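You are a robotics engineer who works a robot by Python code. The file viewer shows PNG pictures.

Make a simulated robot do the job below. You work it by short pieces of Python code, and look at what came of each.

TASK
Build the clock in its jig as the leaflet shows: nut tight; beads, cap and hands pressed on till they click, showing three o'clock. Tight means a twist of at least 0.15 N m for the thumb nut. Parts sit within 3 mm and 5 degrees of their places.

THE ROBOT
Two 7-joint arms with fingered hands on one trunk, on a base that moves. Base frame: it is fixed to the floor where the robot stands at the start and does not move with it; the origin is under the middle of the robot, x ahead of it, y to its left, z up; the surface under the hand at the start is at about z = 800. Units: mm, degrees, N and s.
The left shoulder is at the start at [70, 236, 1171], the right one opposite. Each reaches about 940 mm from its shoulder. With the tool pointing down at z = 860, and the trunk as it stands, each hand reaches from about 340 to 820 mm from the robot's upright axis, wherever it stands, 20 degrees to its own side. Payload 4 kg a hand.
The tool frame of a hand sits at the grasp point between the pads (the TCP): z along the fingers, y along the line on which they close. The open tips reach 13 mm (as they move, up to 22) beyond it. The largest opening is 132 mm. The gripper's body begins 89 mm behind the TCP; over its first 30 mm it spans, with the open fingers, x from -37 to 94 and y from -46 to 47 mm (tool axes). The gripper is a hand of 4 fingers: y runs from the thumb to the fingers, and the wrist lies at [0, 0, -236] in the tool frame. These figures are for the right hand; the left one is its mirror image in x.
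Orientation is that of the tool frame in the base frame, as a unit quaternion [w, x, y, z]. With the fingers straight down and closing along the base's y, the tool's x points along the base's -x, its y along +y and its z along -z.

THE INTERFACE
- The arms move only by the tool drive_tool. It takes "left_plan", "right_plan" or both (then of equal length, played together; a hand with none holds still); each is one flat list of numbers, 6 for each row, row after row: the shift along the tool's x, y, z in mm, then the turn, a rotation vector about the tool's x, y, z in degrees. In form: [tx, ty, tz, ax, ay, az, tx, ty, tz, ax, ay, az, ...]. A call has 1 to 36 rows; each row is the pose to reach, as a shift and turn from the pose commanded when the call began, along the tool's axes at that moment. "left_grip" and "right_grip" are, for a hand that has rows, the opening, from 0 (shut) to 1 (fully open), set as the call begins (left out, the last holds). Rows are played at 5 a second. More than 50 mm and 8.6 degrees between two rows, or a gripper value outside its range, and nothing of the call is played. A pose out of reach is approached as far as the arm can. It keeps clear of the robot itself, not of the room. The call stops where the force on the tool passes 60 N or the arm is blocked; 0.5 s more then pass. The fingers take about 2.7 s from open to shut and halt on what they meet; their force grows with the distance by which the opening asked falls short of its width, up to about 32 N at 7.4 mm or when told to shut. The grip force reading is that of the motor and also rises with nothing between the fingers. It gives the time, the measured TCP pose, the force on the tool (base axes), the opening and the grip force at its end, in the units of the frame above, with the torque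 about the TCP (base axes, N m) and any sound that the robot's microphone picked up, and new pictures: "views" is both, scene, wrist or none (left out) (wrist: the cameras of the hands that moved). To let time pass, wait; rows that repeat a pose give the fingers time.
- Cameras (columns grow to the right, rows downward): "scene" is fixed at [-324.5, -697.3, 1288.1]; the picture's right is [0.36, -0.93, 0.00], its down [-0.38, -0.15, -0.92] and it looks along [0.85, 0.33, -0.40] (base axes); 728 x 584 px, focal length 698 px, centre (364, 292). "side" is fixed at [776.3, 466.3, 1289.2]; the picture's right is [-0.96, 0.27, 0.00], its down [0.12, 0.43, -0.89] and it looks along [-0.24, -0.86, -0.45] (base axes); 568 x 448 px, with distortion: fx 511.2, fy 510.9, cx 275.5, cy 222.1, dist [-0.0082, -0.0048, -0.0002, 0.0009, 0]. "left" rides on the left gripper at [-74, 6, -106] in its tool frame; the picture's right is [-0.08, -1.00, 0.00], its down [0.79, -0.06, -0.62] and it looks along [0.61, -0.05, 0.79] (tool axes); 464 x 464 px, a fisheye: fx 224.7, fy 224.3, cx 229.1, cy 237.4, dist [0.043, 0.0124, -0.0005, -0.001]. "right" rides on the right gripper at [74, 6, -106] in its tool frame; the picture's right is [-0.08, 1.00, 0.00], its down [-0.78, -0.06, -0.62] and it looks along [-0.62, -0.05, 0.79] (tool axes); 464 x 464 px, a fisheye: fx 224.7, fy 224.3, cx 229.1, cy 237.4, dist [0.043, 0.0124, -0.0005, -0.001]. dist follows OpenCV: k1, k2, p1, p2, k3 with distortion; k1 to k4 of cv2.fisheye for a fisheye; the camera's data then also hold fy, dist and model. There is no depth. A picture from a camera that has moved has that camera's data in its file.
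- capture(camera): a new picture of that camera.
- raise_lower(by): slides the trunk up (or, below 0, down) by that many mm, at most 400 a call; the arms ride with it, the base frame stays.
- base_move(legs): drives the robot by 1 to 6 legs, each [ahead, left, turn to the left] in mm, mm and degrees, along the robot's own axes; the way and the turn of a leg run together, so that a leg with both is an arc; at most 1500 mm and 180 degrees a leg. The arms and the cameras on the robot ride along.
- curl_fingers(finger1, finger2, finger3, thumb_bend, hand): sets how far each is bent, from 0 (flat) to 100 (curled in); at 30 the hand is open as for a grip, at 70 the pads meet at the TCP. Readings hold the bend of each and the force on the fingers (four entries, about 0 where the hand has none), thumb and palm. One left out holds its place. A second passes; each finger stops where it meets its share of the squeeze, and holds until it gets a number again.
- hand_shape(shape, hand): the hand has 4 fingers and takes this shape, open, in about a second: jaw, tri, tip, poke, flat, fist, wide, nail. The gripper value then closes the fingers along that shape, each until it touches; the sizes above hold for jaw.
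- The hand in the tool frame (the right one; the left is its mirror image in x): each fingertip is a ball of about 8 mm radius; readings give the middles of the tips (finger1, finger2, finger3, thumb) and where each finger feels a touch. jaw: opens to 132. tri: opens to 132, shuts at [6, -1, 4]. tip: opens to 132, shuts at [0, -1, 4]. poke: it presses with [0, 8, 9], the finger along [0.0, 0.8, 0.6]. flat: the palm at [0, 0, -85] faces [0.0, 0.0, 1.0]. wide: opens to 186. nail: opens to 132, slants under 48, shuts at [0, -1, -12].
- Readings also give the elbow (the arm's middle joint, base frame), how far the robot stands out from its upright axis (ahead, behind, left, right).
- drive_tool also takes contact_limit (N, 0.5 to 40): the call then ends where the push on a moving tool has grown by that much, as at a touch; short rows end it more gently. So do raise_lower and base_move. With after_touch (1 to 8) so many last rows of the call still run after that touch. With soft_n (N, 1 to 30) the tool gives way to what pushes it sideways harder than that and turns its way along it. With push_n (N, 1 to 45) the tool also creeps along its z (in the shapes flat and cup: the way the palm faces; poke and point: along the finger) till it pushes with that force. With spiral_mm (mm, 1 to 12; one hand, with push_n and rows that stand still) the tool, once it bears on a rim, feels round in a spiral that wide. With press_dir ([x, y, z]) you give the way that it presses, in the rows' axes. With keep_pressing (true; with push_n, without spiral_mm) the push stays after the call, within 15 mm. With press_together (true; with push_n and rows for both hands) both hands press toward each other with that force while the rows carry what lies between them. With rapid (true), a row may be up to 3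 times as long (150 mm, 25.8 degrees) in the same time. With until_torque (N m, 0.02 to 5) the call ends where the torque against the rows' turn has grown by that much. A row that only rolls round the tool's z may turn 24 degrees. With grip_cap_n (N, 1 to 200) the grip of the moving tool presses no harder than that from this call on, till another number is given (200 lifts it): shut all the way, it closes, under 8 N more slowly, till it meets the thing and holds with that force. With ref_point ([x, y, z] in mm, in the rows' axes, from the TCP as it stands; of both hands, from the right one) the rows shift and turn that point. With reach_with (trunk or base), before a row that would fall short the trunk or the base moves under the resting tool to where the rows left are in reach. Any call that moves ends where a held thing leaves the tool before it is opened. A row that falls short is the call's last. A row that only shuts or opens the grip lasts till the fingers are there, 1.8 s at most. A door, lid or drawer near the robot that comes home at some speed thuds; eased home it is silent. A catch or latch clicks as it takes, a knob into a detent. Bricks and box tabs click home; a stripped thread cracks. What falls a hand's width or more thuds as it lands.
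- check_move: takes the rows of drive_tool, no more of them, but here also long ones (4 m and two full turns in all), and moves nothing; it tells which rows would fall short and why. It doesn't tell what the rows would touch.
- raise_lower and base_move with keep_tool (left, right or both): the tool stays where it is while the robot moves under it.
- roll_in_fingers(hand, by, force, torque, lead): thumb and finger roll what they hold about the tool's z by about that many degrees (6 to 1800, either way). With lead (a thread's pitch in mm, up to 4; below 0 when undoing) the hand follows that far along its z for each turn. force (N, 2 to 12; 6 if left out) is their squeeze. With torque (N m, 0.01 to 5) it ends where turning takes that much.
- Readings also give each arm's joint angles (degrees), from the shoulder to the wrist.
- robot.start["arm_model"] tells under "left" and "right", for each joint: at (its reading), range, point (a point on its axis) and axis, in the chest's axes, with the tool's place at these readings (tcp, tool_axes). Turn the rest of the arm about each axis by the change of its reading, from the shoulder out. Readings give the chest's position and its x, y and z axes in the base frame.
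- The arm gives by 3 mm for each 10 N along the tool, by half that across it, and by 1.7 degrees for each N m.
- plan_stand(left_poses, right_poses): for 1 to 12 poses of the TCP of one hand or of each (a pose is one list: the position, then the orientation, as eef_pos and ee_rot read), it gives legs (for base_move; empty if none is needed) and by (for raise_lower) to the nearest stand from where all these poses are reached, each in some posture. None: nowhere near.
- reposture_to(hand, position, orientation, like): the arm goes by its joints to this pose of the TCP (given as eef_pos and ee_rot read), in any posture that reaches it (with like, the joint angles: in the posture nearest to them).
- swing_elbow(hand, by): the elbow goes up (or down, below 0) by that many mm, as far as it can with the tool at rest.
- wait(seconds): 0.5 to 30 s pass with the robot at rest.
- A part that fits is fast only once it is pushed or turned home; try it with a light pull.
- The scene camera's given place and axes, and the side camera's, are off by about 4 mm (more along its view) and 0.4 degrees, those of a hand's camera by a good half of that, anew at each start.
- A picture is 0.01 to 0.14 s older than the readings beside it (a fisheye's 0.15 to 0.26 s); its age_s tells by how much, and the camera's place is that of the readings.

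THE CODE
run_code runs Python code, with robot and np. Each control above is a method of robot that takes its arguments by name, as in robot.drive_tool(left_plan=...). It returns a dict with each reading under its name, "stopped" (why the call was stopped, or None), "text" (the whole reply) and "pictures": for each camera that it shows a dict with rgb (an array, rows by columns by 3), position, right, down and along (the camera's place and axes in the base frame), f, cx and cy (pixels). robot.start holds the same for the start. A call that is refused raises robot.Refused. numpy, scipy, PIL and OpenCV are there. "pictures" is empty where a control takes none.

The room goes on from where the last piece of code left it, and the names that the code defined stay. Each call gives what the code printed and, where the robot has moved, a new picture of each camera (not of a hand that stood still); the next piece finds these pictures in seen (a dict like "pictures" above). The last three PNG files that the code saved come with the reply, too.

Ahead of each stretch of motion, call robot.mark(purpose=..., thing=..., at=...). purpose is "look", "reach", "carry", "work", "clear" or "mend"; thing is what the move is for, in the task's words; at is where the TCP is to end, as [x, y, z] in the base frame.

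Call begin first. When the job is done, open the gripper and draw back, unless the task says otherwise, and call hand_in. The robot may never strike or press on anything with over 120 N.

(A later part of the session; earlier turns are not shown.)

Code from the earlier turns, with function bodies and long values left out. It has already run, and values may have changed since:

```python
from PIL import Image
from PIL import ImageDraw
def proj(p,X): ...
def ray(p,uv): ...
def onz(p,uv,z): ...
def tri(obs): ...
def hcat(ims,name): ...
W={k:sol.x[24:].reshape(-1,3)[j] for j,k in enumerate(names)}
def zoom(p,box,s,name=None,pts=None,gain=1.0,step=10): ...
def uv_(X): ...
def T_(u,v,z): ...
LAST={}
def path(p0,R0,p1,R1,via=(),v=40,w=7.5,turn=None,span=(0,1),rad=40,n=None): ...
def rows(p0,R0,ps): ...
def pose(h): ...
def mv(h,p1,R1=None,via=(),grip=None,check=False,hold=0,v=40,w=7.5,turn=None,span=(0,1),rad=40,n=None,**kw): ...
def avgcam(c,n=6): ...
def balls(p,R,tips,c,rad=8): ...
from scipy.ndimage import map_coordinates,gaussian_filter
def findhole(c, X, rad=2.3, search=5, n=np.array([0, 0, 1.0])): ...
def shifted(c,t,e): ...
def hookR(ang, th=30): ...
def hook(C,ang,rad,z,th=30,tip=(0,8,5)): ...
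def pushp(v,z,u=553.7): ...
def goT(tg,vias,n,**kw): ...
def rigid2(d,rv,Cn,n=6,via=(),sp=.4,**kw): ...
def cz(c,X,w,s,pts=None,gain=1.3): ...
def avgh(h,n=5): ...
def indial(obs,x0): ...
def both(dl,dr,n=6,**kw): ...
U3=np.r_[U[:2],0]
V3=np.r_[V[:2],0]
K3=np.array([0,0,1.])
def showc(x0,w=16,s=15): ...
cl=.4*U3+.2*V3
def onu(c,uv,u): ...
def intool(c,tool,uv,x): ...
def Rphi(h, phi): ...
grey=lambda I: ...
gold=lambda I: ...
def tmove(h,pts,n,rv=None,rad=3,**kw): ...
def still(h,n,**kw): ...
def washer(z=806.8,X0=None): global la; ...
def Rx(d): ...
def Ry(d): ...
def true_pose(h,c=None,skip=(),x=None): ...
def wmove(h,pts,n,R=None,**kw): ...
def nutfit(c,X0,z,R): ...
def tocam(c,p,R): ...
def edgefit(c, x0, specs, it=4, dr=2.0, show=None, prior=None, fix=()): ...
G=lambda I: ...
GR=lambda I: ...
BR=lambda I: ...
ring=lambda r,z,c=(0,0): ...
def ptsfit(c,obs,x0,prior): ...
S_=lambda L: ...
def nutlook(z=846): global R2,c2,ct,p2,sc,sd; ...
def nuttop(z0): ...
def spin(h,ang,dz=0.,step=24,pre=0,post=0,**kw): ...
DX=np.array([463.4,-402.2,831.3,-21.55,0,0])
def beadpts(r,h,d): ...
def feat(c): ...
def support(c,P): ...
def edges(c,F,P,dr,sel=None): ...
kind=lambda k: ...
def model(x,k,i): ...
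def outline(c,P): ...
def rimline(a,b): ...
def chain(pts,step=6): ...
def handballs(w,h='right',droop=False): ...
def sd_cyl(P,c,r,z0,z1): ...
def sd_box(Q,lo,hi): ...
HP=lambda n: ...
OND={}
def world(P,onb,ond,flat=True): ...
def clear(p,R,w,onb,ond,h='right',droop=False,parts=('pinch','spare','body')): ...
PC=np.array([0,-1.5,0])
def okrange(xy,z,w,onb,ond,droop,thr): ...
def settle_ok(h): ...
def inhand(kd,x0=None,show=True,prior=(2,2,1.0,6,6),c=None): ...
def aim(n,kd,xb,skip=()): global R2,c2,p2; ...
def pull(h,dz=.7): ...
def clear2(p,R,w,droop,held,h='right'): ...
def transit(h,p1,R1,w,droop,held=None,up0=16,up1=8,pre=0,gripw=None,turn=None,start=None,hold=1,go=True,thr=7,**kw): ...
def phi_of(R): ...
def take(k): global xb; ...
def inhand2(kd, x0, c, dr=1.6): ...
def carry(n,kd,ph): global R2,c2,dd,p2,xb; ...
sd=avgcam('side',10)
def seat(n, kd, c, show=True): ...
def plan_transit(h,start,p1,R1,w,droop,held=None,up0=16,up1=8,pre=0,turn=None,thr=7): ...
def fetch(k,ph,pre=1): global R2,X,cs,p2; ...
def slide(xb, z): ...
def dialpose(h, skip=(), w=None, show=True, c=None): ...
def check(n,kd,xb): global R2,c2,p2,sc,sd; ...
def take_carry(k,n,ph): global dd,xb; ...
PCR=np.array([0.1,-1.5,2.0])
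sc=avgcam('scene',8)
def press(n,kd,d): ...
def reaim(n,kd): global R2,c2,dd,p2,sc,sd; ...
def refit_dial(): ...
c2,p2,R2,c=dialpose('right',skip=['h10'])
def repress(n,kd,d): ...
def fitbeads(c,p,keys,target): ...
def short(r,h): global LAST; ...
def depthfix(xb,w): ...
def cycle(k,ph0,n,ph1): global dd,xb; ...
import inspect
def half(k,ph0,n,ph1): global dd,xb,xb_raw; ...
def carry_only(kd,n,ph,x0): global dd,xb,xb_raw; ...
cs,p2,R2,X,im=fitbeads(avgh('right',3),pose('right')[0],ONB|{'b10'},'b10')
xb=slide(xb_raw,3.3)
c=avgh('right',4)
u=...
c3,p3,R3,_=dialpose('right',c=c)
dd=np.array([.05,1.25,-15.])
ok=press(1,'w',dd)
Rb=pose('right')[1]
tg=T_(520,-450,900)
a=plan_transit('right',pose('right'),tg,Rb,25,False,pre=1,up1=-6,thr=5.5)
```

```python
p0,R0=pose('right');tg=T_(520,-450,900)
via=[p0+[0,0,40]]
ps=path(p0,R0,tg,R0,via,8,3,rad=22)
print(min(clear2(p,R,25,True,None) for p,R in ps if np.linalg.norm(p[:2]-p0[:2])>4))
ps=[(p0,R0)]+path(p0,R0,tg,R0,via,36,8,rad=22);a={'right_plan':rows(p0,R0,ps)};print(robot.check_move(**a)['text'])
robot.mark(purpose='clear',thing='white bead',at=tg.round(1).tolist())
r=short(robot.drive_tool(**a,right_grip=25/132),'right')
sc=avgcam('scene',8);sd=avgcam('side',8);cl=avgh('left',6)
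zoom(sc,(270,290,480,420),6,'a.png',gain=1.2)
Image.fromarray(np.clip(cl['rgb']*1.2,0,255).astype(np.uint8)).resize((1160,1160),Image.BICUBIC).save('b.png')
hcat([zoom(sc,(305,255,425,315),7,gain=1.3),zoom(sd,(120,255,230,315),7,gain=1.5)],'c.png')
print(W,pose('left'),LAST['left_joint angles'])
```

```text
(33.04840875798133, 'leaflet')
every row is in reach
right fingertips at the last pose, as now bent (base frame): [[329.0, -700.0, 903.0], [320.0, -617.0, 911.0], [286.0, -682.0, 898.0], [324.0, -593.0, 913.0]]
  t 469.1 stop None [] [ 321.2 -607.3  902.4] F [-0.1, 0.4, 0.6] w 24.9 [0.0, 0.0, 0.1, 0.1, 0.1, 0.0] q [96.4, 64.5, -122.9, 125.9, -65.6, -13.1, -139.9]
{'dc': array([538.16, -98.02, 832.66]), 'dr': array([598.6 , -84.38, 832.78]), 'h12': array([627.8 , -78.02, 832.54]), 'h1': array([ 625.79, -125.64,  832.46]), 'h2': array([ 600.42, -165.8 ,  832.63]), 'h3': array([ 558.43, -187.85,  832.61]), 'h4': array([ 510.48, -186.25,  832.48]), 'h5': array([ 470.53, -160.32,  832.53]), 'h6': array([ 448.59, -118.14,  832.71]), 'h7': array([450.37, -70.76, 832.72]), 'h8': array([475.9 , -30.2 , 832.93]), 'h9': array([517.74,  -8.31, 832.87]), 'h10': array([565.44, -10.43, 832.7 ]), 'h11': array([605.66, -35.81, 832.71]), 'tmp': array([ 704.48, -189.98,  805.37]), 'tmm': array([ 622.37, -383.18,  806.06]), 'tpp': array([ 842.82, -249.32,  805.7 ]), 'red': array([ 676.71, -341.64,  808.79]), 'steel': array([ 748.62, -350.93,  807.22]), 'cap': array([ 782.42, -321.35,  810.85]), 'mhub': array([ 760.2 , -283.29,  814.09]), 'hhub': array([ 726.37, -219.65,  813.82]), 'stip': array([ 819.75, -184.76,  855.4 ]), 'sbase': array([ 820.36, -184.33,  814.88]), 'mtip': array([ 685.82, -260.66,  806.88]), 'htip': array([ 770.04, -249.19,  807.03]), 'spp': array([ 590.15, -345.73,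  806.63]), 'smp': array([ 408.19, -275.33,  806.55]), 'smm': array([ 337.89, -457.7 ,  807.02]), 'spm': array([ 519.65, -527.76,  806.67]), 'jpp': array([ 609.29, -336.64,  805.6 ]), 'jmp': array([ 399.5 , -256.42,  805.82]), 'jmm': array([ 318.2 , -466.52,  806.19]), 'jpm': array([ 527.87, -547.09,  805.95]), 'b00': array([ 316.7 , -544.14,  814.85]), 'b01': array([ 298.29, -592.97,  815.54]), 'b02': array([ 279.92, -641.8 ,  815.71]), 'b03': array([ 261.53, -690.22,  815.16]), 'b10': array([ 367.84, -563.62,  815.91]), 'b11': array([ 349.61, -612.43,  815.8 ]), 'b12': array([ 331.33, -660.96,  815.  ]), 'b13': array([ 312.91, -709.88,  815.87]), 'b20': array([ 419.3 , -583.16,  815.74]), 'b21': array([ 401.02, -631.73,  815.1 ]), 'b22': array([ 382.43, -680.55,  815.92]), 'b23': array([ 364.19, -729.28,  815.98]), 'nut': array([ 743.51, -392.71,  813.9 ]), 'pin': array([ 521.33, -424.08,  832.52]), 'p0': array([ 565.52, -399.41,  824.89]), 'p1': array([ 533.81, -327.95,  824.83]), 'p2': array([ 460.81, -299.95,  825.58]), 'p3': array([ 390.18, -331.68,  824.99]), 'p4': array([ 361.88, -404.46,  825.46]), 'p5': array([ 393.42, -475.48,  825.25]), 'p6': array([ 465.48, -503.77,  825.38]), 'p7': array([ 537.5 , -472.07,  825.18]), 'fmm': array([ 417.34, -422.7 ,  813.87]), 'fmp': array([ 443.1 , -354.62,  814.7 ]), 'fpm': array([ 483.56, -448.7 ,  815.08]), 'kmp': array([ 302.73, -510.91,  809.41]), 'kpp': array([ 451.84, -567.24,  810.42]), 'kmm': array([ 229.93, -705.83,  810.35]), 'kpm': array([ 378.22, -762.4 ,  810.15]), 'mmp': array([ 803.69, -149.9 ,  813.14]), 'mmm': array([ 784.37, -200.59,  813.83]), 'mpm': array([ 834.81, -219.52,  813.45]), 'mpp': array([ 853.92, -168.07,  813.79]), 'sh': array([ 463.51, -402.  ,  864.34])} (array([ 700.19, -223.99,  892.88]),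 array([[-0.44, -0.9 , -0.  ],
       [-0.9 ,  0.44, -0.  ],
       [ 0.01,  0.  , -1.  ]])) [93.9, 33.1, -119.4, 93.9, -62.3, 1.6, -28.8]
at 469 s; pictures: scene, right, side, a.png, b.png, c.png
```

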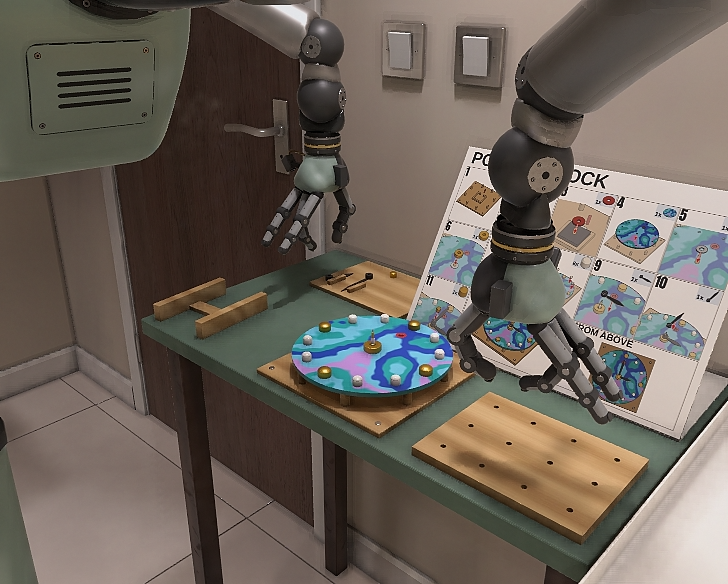

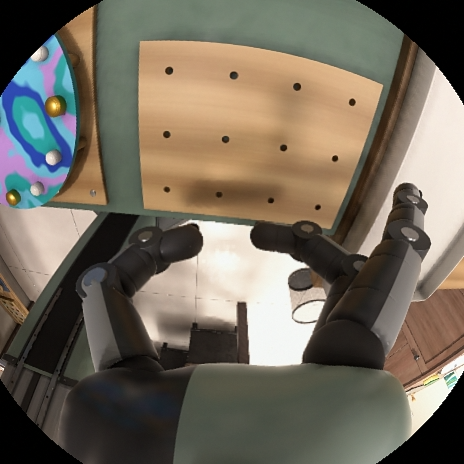

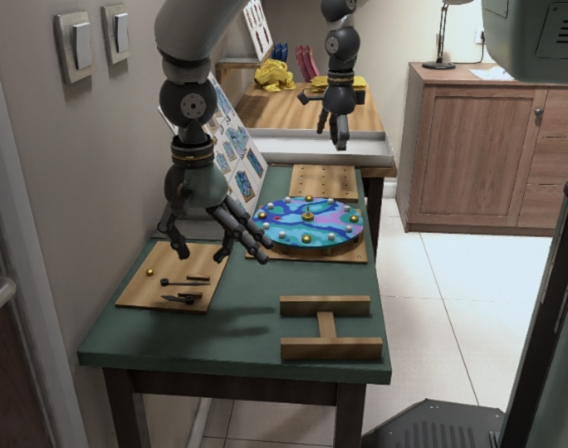

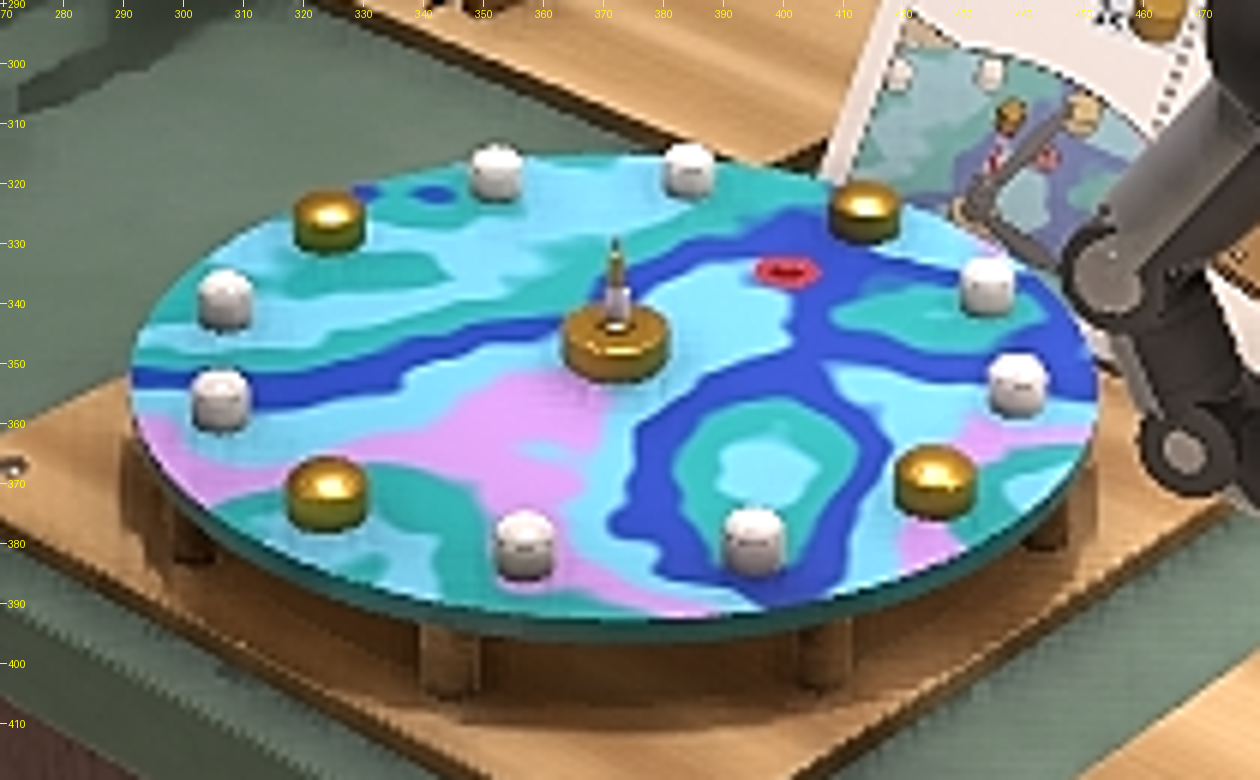

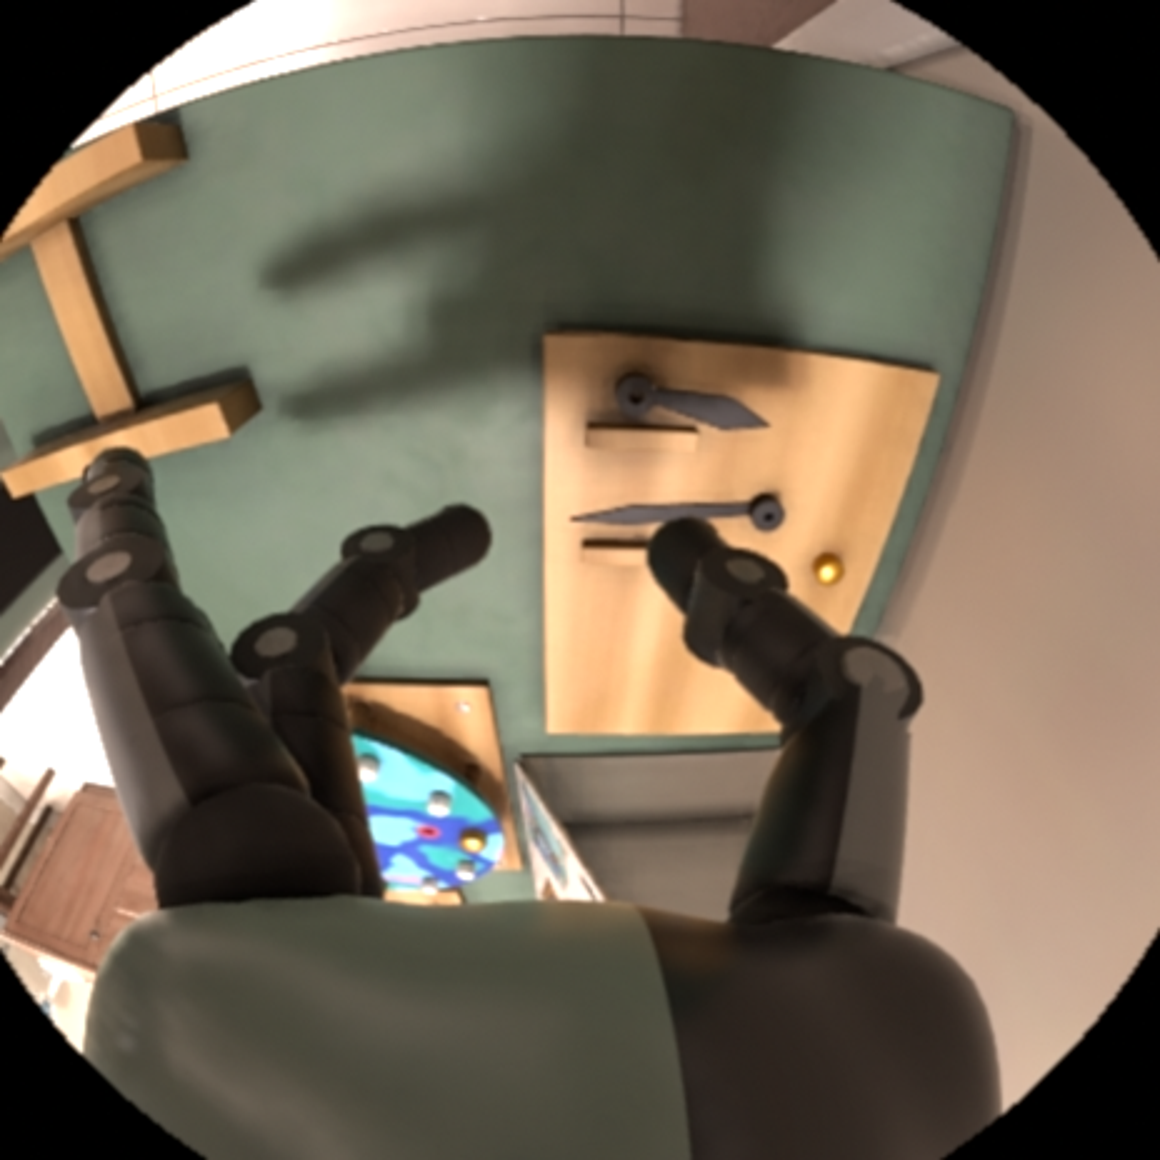

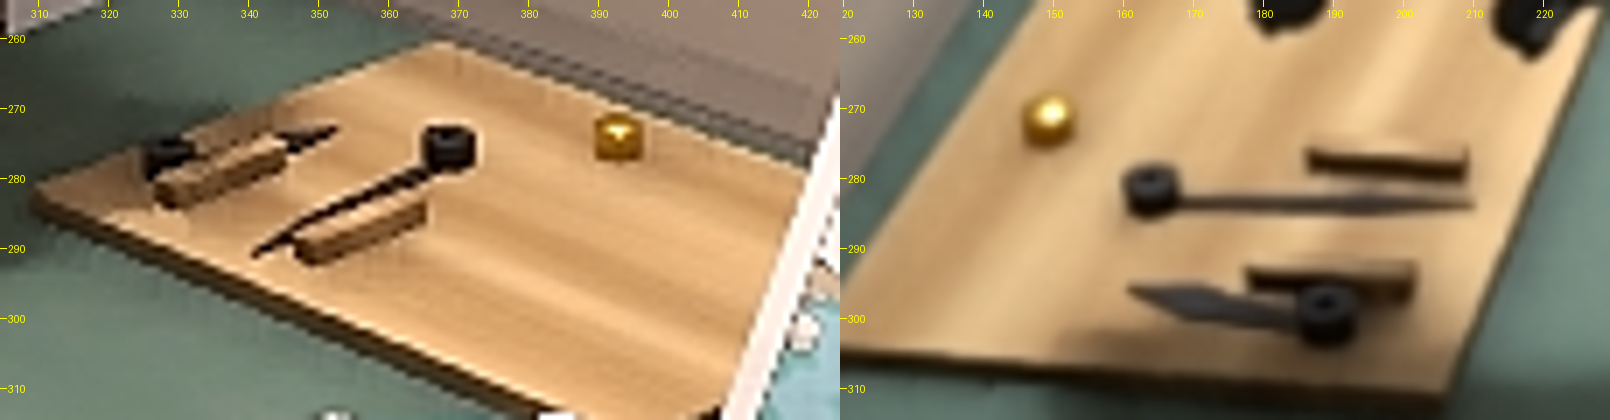

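```python
def ortho(c,u0,u1,v0,v1,z,s=8,gain=1.3,pts=None,step=10):
    # picture x = +u, picture y = -v
    uu,vv=np.meshgrid(np.arange(u0,u1,1/s),np.arange(v1,v0,-1/s))
    X=uu.ravel()[:,None]*U3+vv.ravel()[:,None]*V3+z*K3;q=proj(c,X)
    I=np.stack([map_coordinates(c['rgb'][...,k].astype(float),[q[:,1],q[:,0]],order=3,mode='nearest').reshape(uu.shape) for k in range(3)],-1)
    im=Image.fromarray(np.clip(255*(np.clip(I,0,255)/255*gain)**.7,0,255).astype(np.uint8));d=ImageDraw.Draw(im)
    for u in range(int(np.ceil(u0/step))*step,int(u1),step):d.line([(u-u0)*s,0,(u-u0)*s,6],fill=(255,255,0));d.text(((u-u0)*s-8,8),str(u),fill=(255,255,0))
    for v in range(int(np.ceil(v0/step))*step,int(v1),step):d.line([0,(v1-v)*s,6,(v1-v)*s],fill=(255,255,0));d.text((8,(v1-v)*s-5),str(v),fill=(255,255,0))
    if pts is not None:
        for P in pts:
            x,y=(P@U3-u0)*s,(v1-P@V3)*s;d.ellipse([x-1.3,y-1.3,x+1.3,y+1.3],fill=(255,0,255))
    return im
hcat([ortho(cl,715,865,-35,85,806.5,7),zoom(cl,(225,140,315,190),9,gain=2.2,step=5)],'a.png')
hcat([ortho(cl,715,865,-35,85,813.5,7),zoom(cl,(280,185,345,245),9,gain=1.8,step=5)],'b.png')
for k in('hhub','htip','mhub','mtip','cap'):print(k,uv_(W[k]))
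print(uv_(DX[:3]),DX)
```

```text
hhub [756.69  57.29 813.82]
htip [808.07  45.5  807.03]
mhub [811.21  10.15 814.09]
mtip [733.67   4.41 806.88]
cap [845.66 -17.33 810.85]
[ 577.09 -207.48  831.3 ] [ 463.33 -401.76  831.3   -20.6     0.      0.  ]
at 469 s; pictures: a.png, b.png
```

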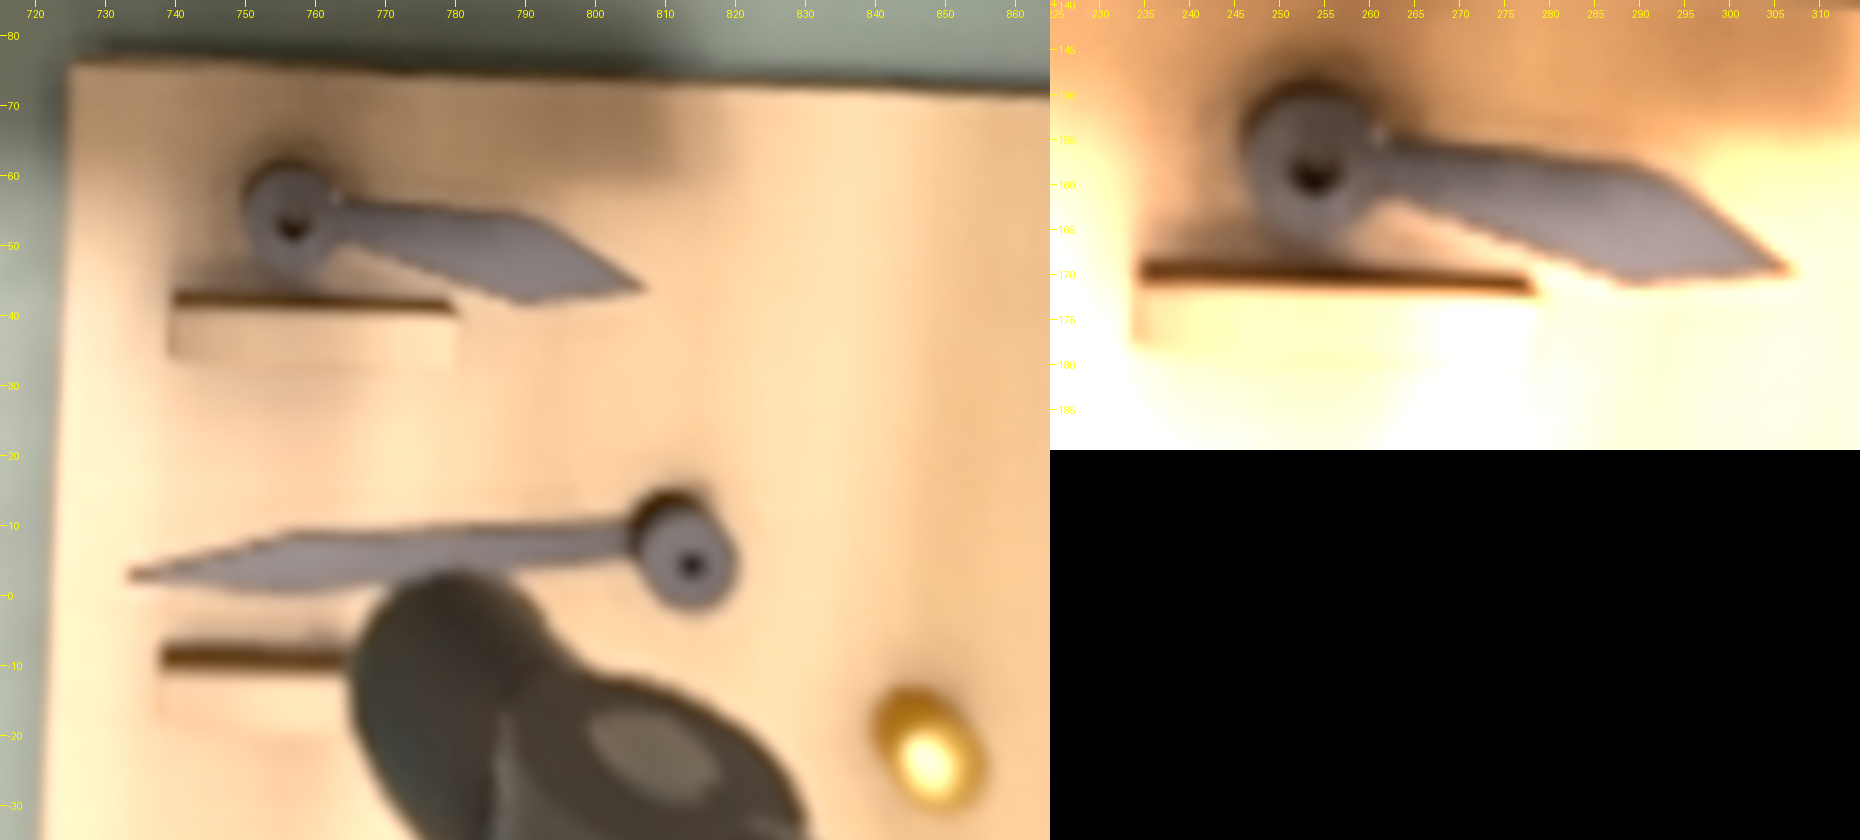

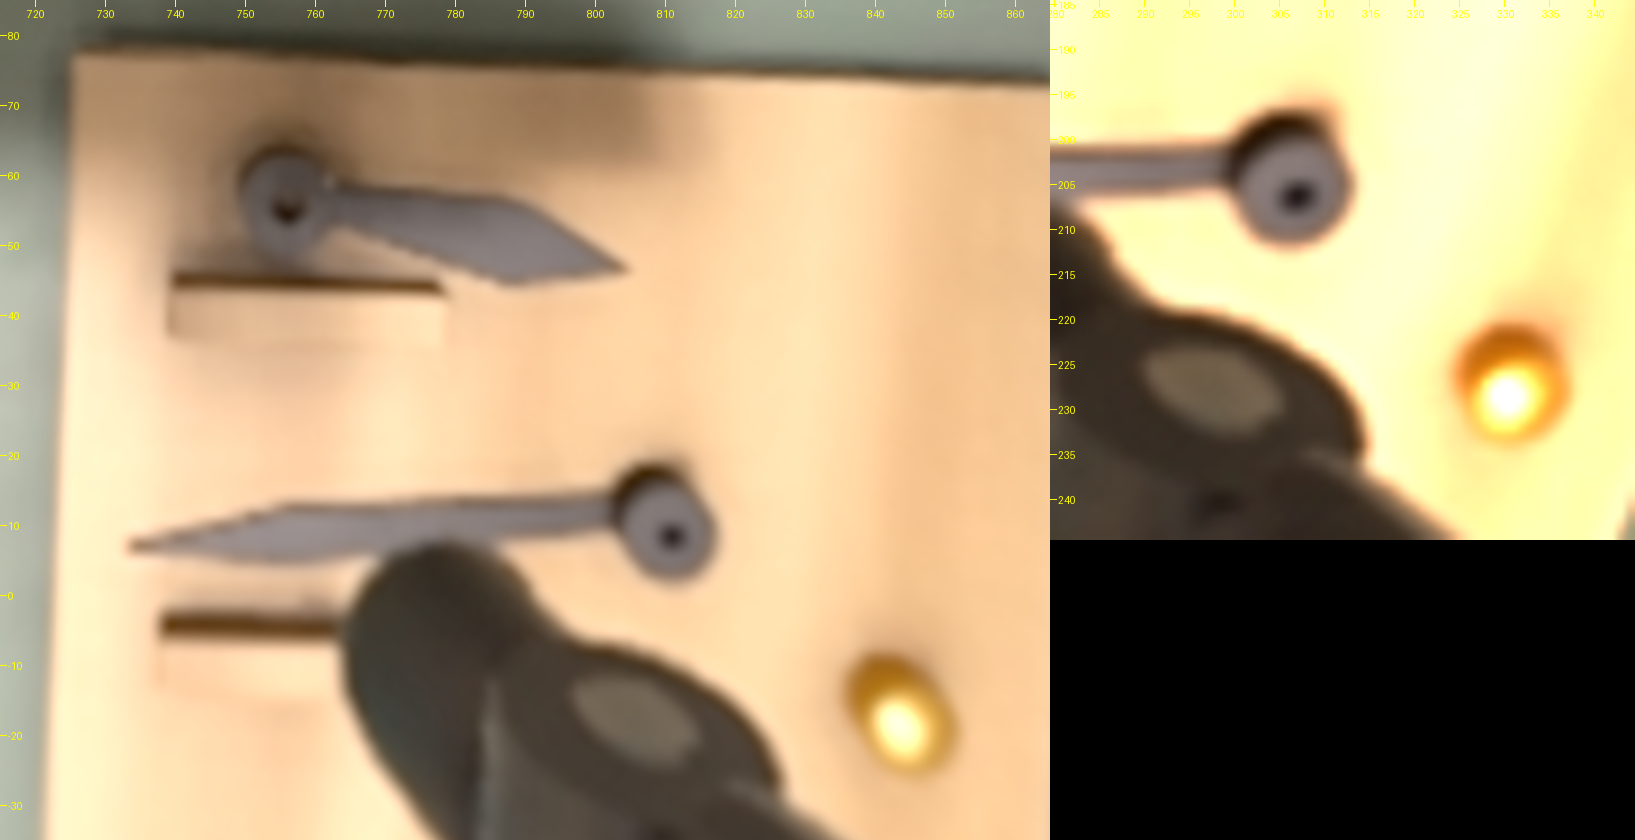

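```python
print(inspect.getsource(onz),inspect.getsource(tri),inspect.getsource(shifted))
for q in [(178/2.5,113/2.5),(187/2.5,158/2.5),(247/2.5,379/2.5),(260/2.5,407/2.5),(230/2.5,437/2.5),(135/2.5,125/2.5)]:
    print(q,uv_(onz(cl,q,800.5)),uv_(onz(cl,q,825)))
ortho(cl,520,880,-120,200,800.5,2.5).save('a.png')
p0,R0=pose('left')
for ph,X in[(169.5,T_(756,55.5,809)),(92,np.r_[DX[:2],845.]),(92,np.r_[DX[:2],885.])]:
    print(mv('left',X,Rphi('l',ph),check=True))
for ph in (84,88,90,92,94,98):
    Rb=Rphi('l',ph);print(ph,[(part,clear(np.r_[DX[:2],844.5]-Rb@[0,-2,0],Rb,8,set(),OND,h='left',droop=True,parts=(part,))) for part in('spare','body')])
print(LAST['left_fingertips'],PCR,PC)
```

```text
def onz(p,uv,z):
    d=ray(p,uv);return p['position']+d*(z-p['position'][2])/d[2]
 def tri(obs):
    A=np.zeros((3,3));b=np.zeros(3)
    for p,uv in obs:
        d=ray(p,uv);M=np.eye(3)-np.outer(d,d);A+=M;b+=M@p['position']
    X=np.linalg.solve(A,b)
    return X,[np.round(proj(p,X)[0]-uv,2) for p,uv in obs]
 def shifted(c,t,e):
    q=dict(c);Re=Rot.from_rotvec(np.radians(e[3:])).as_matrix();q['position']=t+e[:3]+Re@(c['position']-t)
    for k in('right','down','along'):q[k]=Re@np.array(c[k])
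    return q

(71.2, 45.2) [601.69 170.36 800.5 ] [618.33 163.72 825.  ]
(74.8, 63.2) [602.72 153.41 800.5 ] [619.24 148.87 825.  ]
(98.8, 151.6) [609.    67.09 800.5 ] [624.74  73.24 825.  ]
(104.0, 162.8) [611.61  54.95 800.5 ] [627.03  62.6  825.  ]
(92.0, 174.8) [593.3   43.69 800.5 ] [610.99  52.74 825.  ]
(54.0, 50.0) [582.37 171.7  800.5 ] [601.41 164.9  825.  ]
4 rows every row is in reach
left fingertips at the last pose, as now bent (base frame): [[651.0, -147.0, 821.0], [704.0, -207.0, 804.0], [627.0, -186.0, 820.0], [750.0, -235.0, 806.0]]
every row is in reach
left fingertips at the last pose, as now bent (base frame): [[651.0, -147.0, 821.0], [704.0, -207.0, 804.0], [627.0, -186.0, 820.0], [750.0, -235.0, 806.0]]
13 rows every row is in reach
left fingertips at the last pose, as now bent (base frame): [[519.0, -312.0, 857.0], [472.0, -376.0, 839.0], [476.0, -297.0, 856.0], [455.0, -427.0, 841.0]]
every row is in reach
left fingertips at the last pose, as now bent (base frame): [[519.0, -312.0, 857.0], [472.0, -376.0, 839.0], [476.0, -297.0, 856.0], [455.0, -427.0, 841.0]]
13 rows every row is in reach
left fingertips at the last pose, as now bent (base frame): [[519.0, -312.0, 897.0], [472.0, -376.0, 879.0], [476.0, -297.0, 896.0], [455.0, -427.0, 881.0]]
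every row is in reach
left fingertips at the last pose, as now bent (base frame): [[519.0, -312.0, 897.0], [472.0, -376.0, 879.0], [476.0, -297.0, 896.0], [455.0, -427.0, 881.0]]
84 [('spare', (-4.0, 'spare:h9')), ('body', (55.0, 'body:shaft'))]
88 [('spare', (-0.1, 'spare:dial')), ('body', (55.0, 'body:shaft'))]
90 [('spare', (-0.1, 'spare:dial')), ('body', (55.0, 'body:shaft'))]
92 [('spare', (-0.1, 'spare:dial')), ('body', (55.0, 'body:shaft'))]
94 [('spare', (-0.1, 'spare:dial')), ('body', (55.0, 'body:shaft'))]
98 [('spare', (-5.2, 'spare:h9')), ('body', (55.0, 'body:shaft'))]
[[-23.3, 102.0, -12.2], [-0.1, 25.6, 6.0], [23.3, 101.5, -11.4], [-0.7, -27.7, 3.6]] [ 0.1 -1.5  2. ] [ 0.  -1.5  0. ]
at 469 s; pictures: scene, side, a.png
```

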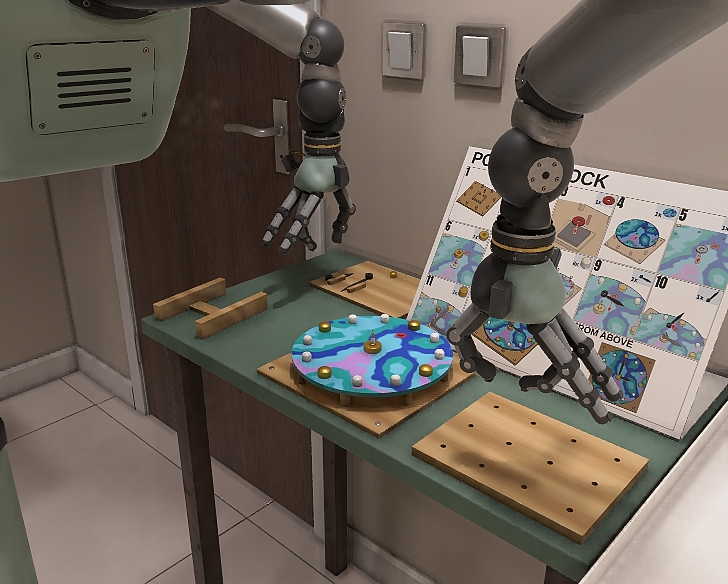

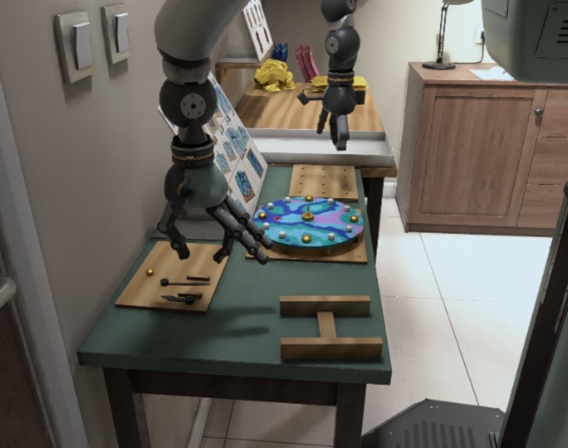

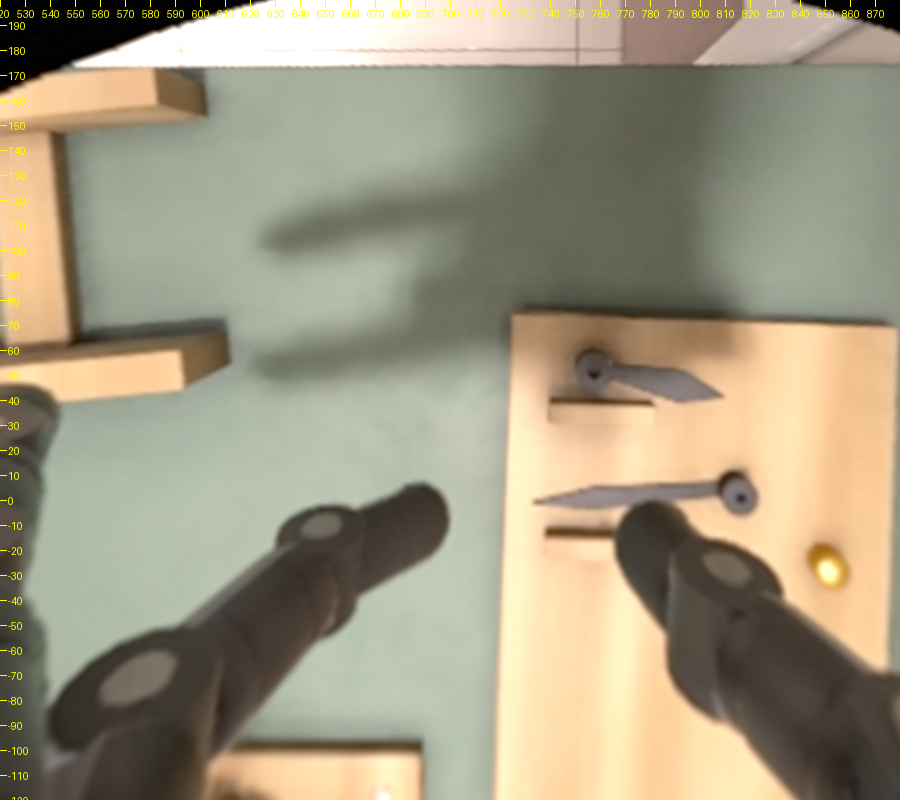

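```python
cl_hi=cl
Rb=Rphi('l',169.5);HH=T_(756.3,56.2,813.5);tg=np.r_[HH[:2],829.]-Rb@[0,-1.5,0]
robot.mark(purpose='reach',thing='hour hand',at=np.r_[tg[:2],809.2].round(1).tolist())
r=short(robot.hand_shape(shape='nail',hand='left'),'left')
p0,R0=pose('left')
ps=path(p0,R0,tg,Rb,[np.r_[tg[:2],858]],rad=15,n=13)
r=short(robot.drive_tool(left_plan=rows(p0,R0,ps),left_grip=22/132),'left');print(r['left_fingertips'])
r=short(robot.wait(seconds=0.5),'left');print(r['left_fingertips'])
cl=avgh('left',5);p,R=pose('left');print(p,tg)
hcat([ortho(cl,725,825,20,85,813.5,9,gain=1.6),cz(cl,HH,45,7,gain=2)],'a.png')
```

```text
t 470.0 stop None [] [ 701.5 -223.7  892.8] F [-0.5, -0.2, 0.6] w 132.2 [0.1, 0.0, 0.0, 0.0, 0.0, 0.0] q [93.9, 33.1, -119.4, 93.9, -62.3, 1.5, -28.8]
  t 473.1 stop None [] [ 726.9 -217.7  829.1] F [0.9, -0.4, -0.7] w 21.8 [0.0, 0.1, 0.1, 0.0, 0.0, 0.0] q [87.4, 29.6, -122.6, 82.5, -56.1, 1.8, -40.5]
[[-22.5, 102.1, -10.4], [0.9, 19.3, -10.7], [22.9, 100.7, -11.7], [0.4, -20.8, -12.0]]
  t 473.6 stop None [] [ 726.9 -217.7  829.2] F [1.2, -0.3, -0.4] w 22.2 [0.0, 0.0, 0.0, 0.1, 0.0, 0.0] q [87.4, 29.6, -122.6, 82.6, -56.1, 1.7, -40.5]
[[-22.5, 102.1, -10.4], [0.9, 19.3, -10.7], [23.5, 100.7, -10.6], [0.4, -20.8, -12.0]]
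[ 726.33 -219.23  829.97] [ 724.34 -219.74  829.  ]
at 474 s; pictures: scene, left, side, a.png
```

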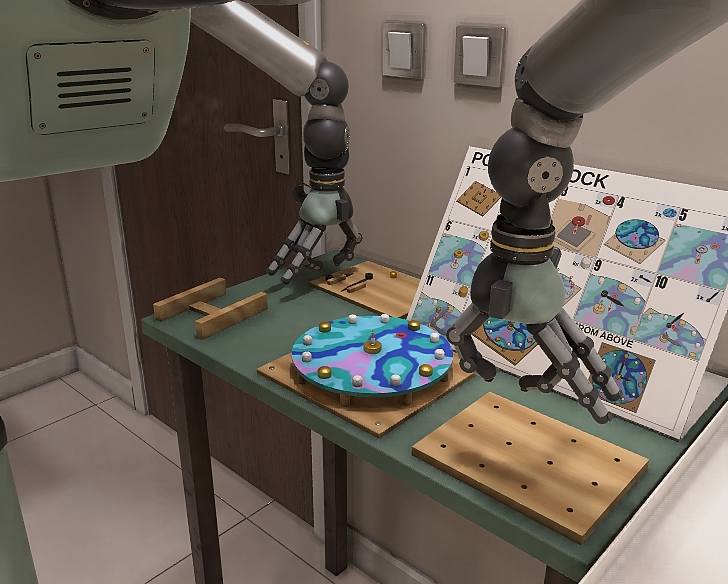

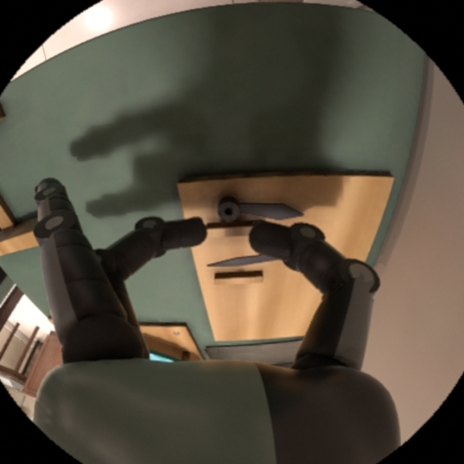

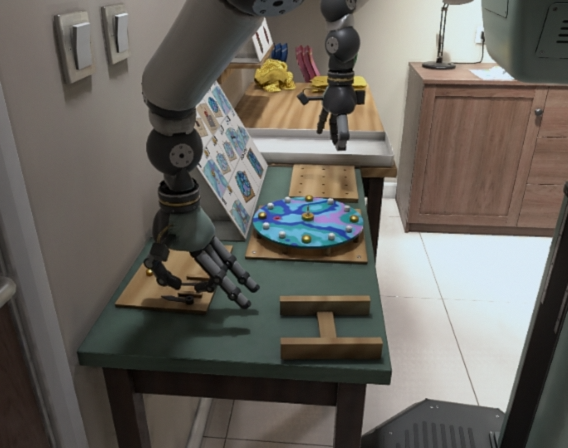

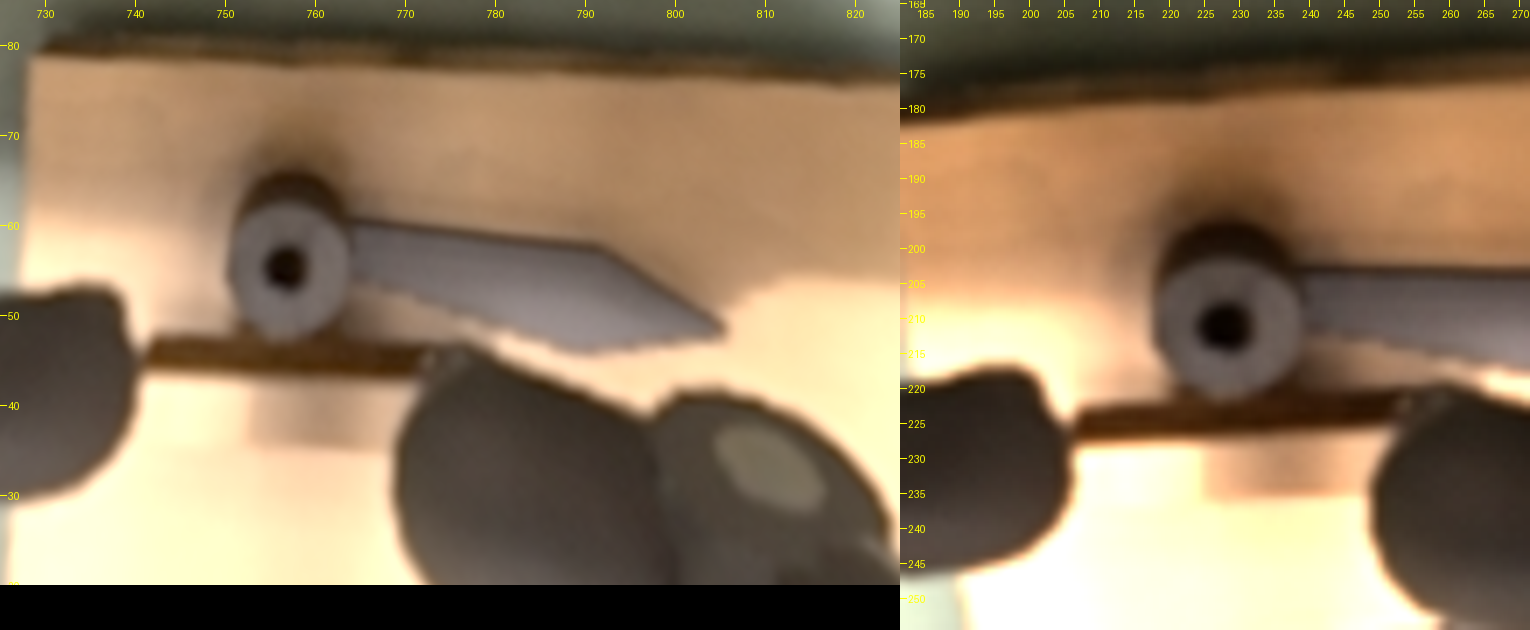

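```python
cl=avgh('left',10);sc=avgcam('scene',8);sd=avgcam('side',8)
def czs(c,X,w,s,lo=0,hi=120,pts=None,g=.8):
    q=dict(c);q['rgb']=255*np.clip((c['rgb']-lo)/(hi-lo),0,1)**g;return cz(q,X,w,s,pts=pts,gain=1)
Xh=onz(cl,(227.8,211.3),813.5);print(Xh,uv_(Xh))
S=np.r_[ring(7,813.5,Xh),ring(7,805.7,Xh)]
hcat([czs(cl,Xh,20,15,hi=80),czs(cl,Xh,20,15,hi=80,pts=S),czs(sd,W['hhub'],14,20,pts=S-Xh+np.r_[W['hhub'][:2],813.5])],'a.png')
hcat([czs(sc,W['hhub'],20,15,hi=200,pts=S-Xh+np.r_[W['hhub'][:2],813.5]),cz(cl,T_(800,20,806),150,2,gain=1.3)],'b.png')
print(tri([(cl,(227.8,211.3)),(cl_hi,(253.9,158.9))]))
```

```text
[ 725.57 -221.55  813.5 ] [756.63  55.24 813.5 ]
Traceback (most recent call last):
  File "code173", line 6, in <module>
    S=np.r_[ring(7,813.5,Xh),ring(7,805.7,Xh)]
            ~~~~^^^^^^^^^^^^
  File "code106", line 7, in <lambda>
    a=np.radians(np.arange(0,360,15));ring=lambda r,z,c=(0,0):np.c_[c[0]+r*np.cos(a),c[1]+r*np.sin(a),z+0*a]
                                                                           ~~~~~~^^^
TypeError: loop of ufunc does not support argument 0 of type dict which has no callable cos method
at 474 s; pictures: none, as the robot has not moved
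```

```python
def ring(r,z,c=(0,0),n=24):
    t=np.arange(n)*2*np.pi/n;return np.c_[c[0]+r*np.cos(t),c[1]+r*np.sin(t),z+0*t]
S=np.r_[ring(7,813.5,Xh),ring(7,805.7,Xh)]
hcat([czs(cl,Xh,20,15,hi=80),czs(cl,Xh,20,15,hi=80,pts=S),czs(sd,W['hhub'],14,20,pts=S-Xh+np.r_[W['hhub'][:2],813.5])],'a.png')
hcat([czs(sc,W['hhub'],20,15,hi=200,pts=S-Xh+np.r_[W['hhub'][:2],813.5]),cz(cl,T_(800,20,806),150,2,gain=1.3)],'b.png')
print(tri([(cl,(227.8,211.3)),(cl_hi,(253.9,158.9))]))
```

```text
(array([ 725.  , -222.27,  811.83]), [array([-0.24, -0.15]), array([0.17, 0.13])])
at 474 s; pictures: a.png, b.png
```

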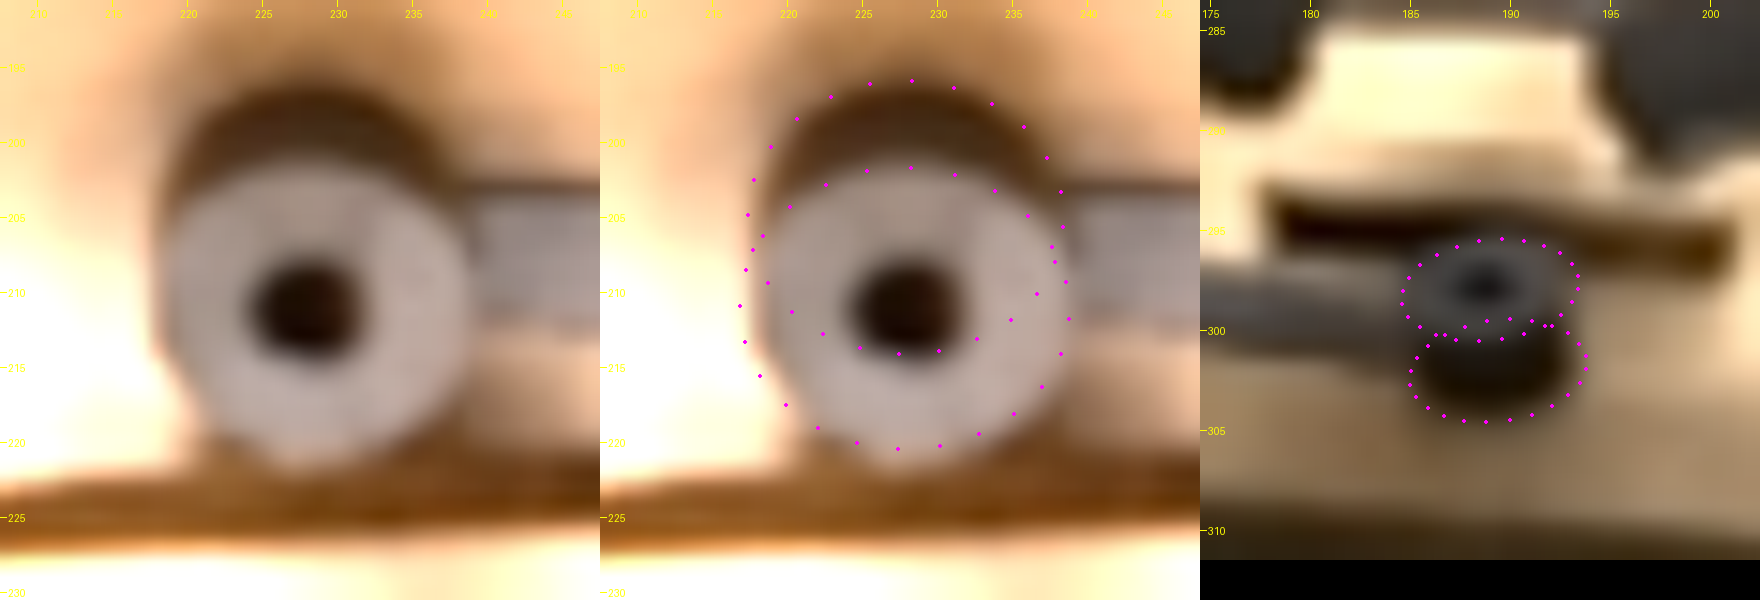

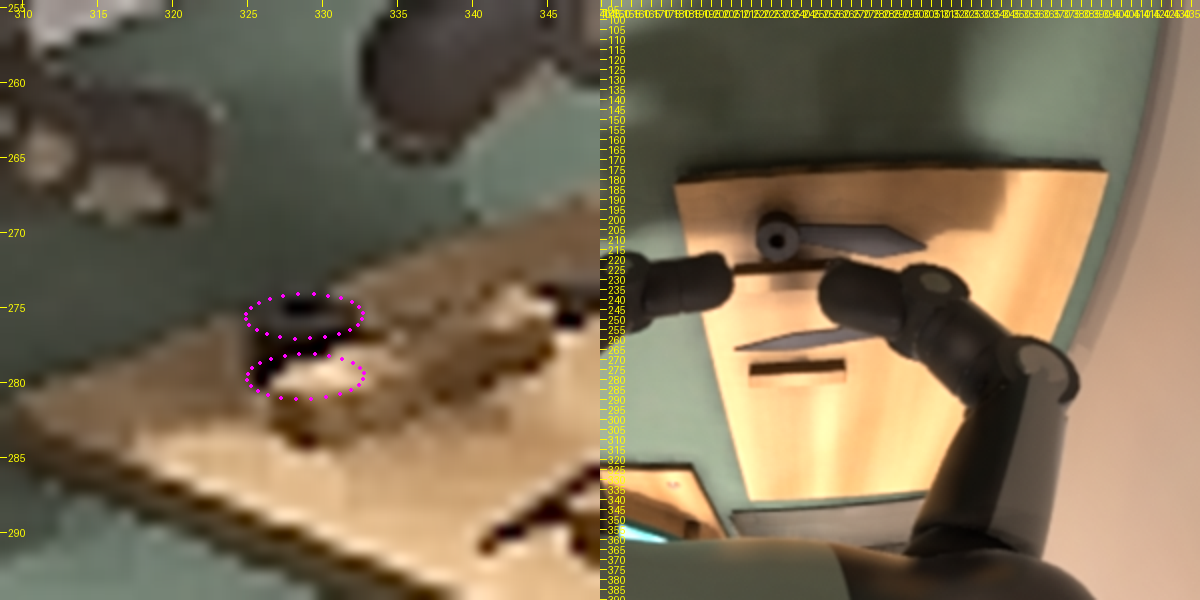

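```python
def edge_line(c,A,B,z,dr=3,n=30,sign=1):
    # brightness edge near segment A-B (table uv) on plane z -> points
    A=np.array(A,float);B=np.array(B,float);t=(B-A)/np.linalg.norm(B-A);nn=np.array([-t[1],t[0]]);S=c['rgb'][...,0].astype(float)**.8;o=[]
    for f in np.linspace(0,1,n):
        rr=np.linspace(-dr,dr,int(dr*20)+1);UV=A+f*(B-A)+rr[:,None]*nn;q=proj(c,UV[:,:1]*U3+UV[:,1:]*V3+z*K3)
        s=map_coordinates(S,[q[:,1],q[:,0]],order=3,mode='nearest');g=np.convolve(sign*np.gradient(s),np.ones(7)/7,'same');i=g[4:-4].argmax()+4
        w=np.clip(g-.6*g[i],0,None)*(np.abs(np.arange(len(g))-i)<15);o.append((w[:,None]*UV).sum(0)/w.sum())
    return np.array(o)
for nm,c in(('hi',cl_hi),('lo',cl),('side',sd),('scene',sc)):
    L=edge_line(c,(724.5,70),(724.2,58),805.7,4,10,1);Rr=edge_line(c,(880,65),(879.6,50),805.7,5,10,-1);Tp=edge_line(c,(735,75.5),(870,71),805.7,4,20,-1)
    Bt=edge_line(c,(728,-127),(770,-128),805.7,6,12,1)
    print(nm,'left',np.median(L,0),'right',np.median(Rr,0),'width %.2f'%(np.median(Rr,0)[0]-np.median(L,0)[0]),'top',np.median(Tp,0),'bot',np.median(Bt,0))
tips=np.array(LAST['left_fingertips']);p,R=pose('left')
hcat([cz(sc,p,32,12,pts=balls(p,R,[tips[1],tips[3]],sc,9),gain=1.6),cz(sd,p,28,14,pts=balls(p,R,[tips[1],tips[3]],sd,9),gain=1.8)],'a.png')
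```

```text
hi left [724.77  63.99] right [875.42  57.62] width 150.65 top [802.5   73.22] bot [ 748.87 -133.04]
lo left [725.49  63.97] right [876.69  57.58] width 151.20 top [802.49  72.94] bot [ 748.87 -132.93]
code175:8: RuntimeWarning: invalid value encountered in divide
  w=np.clip(g-.6*g[i],0,None)*(np.abs(np.arange(len(g))-i)<15);o.append((w[:,None]*UV).sum(0)/w.sum())
side left [725.4   63.97] right [875.75  57.61] width 150.35 top [802.57  75.32] bot [nan nan]
scene left [724.43  64.  ] right [875.47  57.62] width 151.04 top [802.57  74.09] bot [ 748.93 -131.83]
at 474 s; pictures: a.png
```

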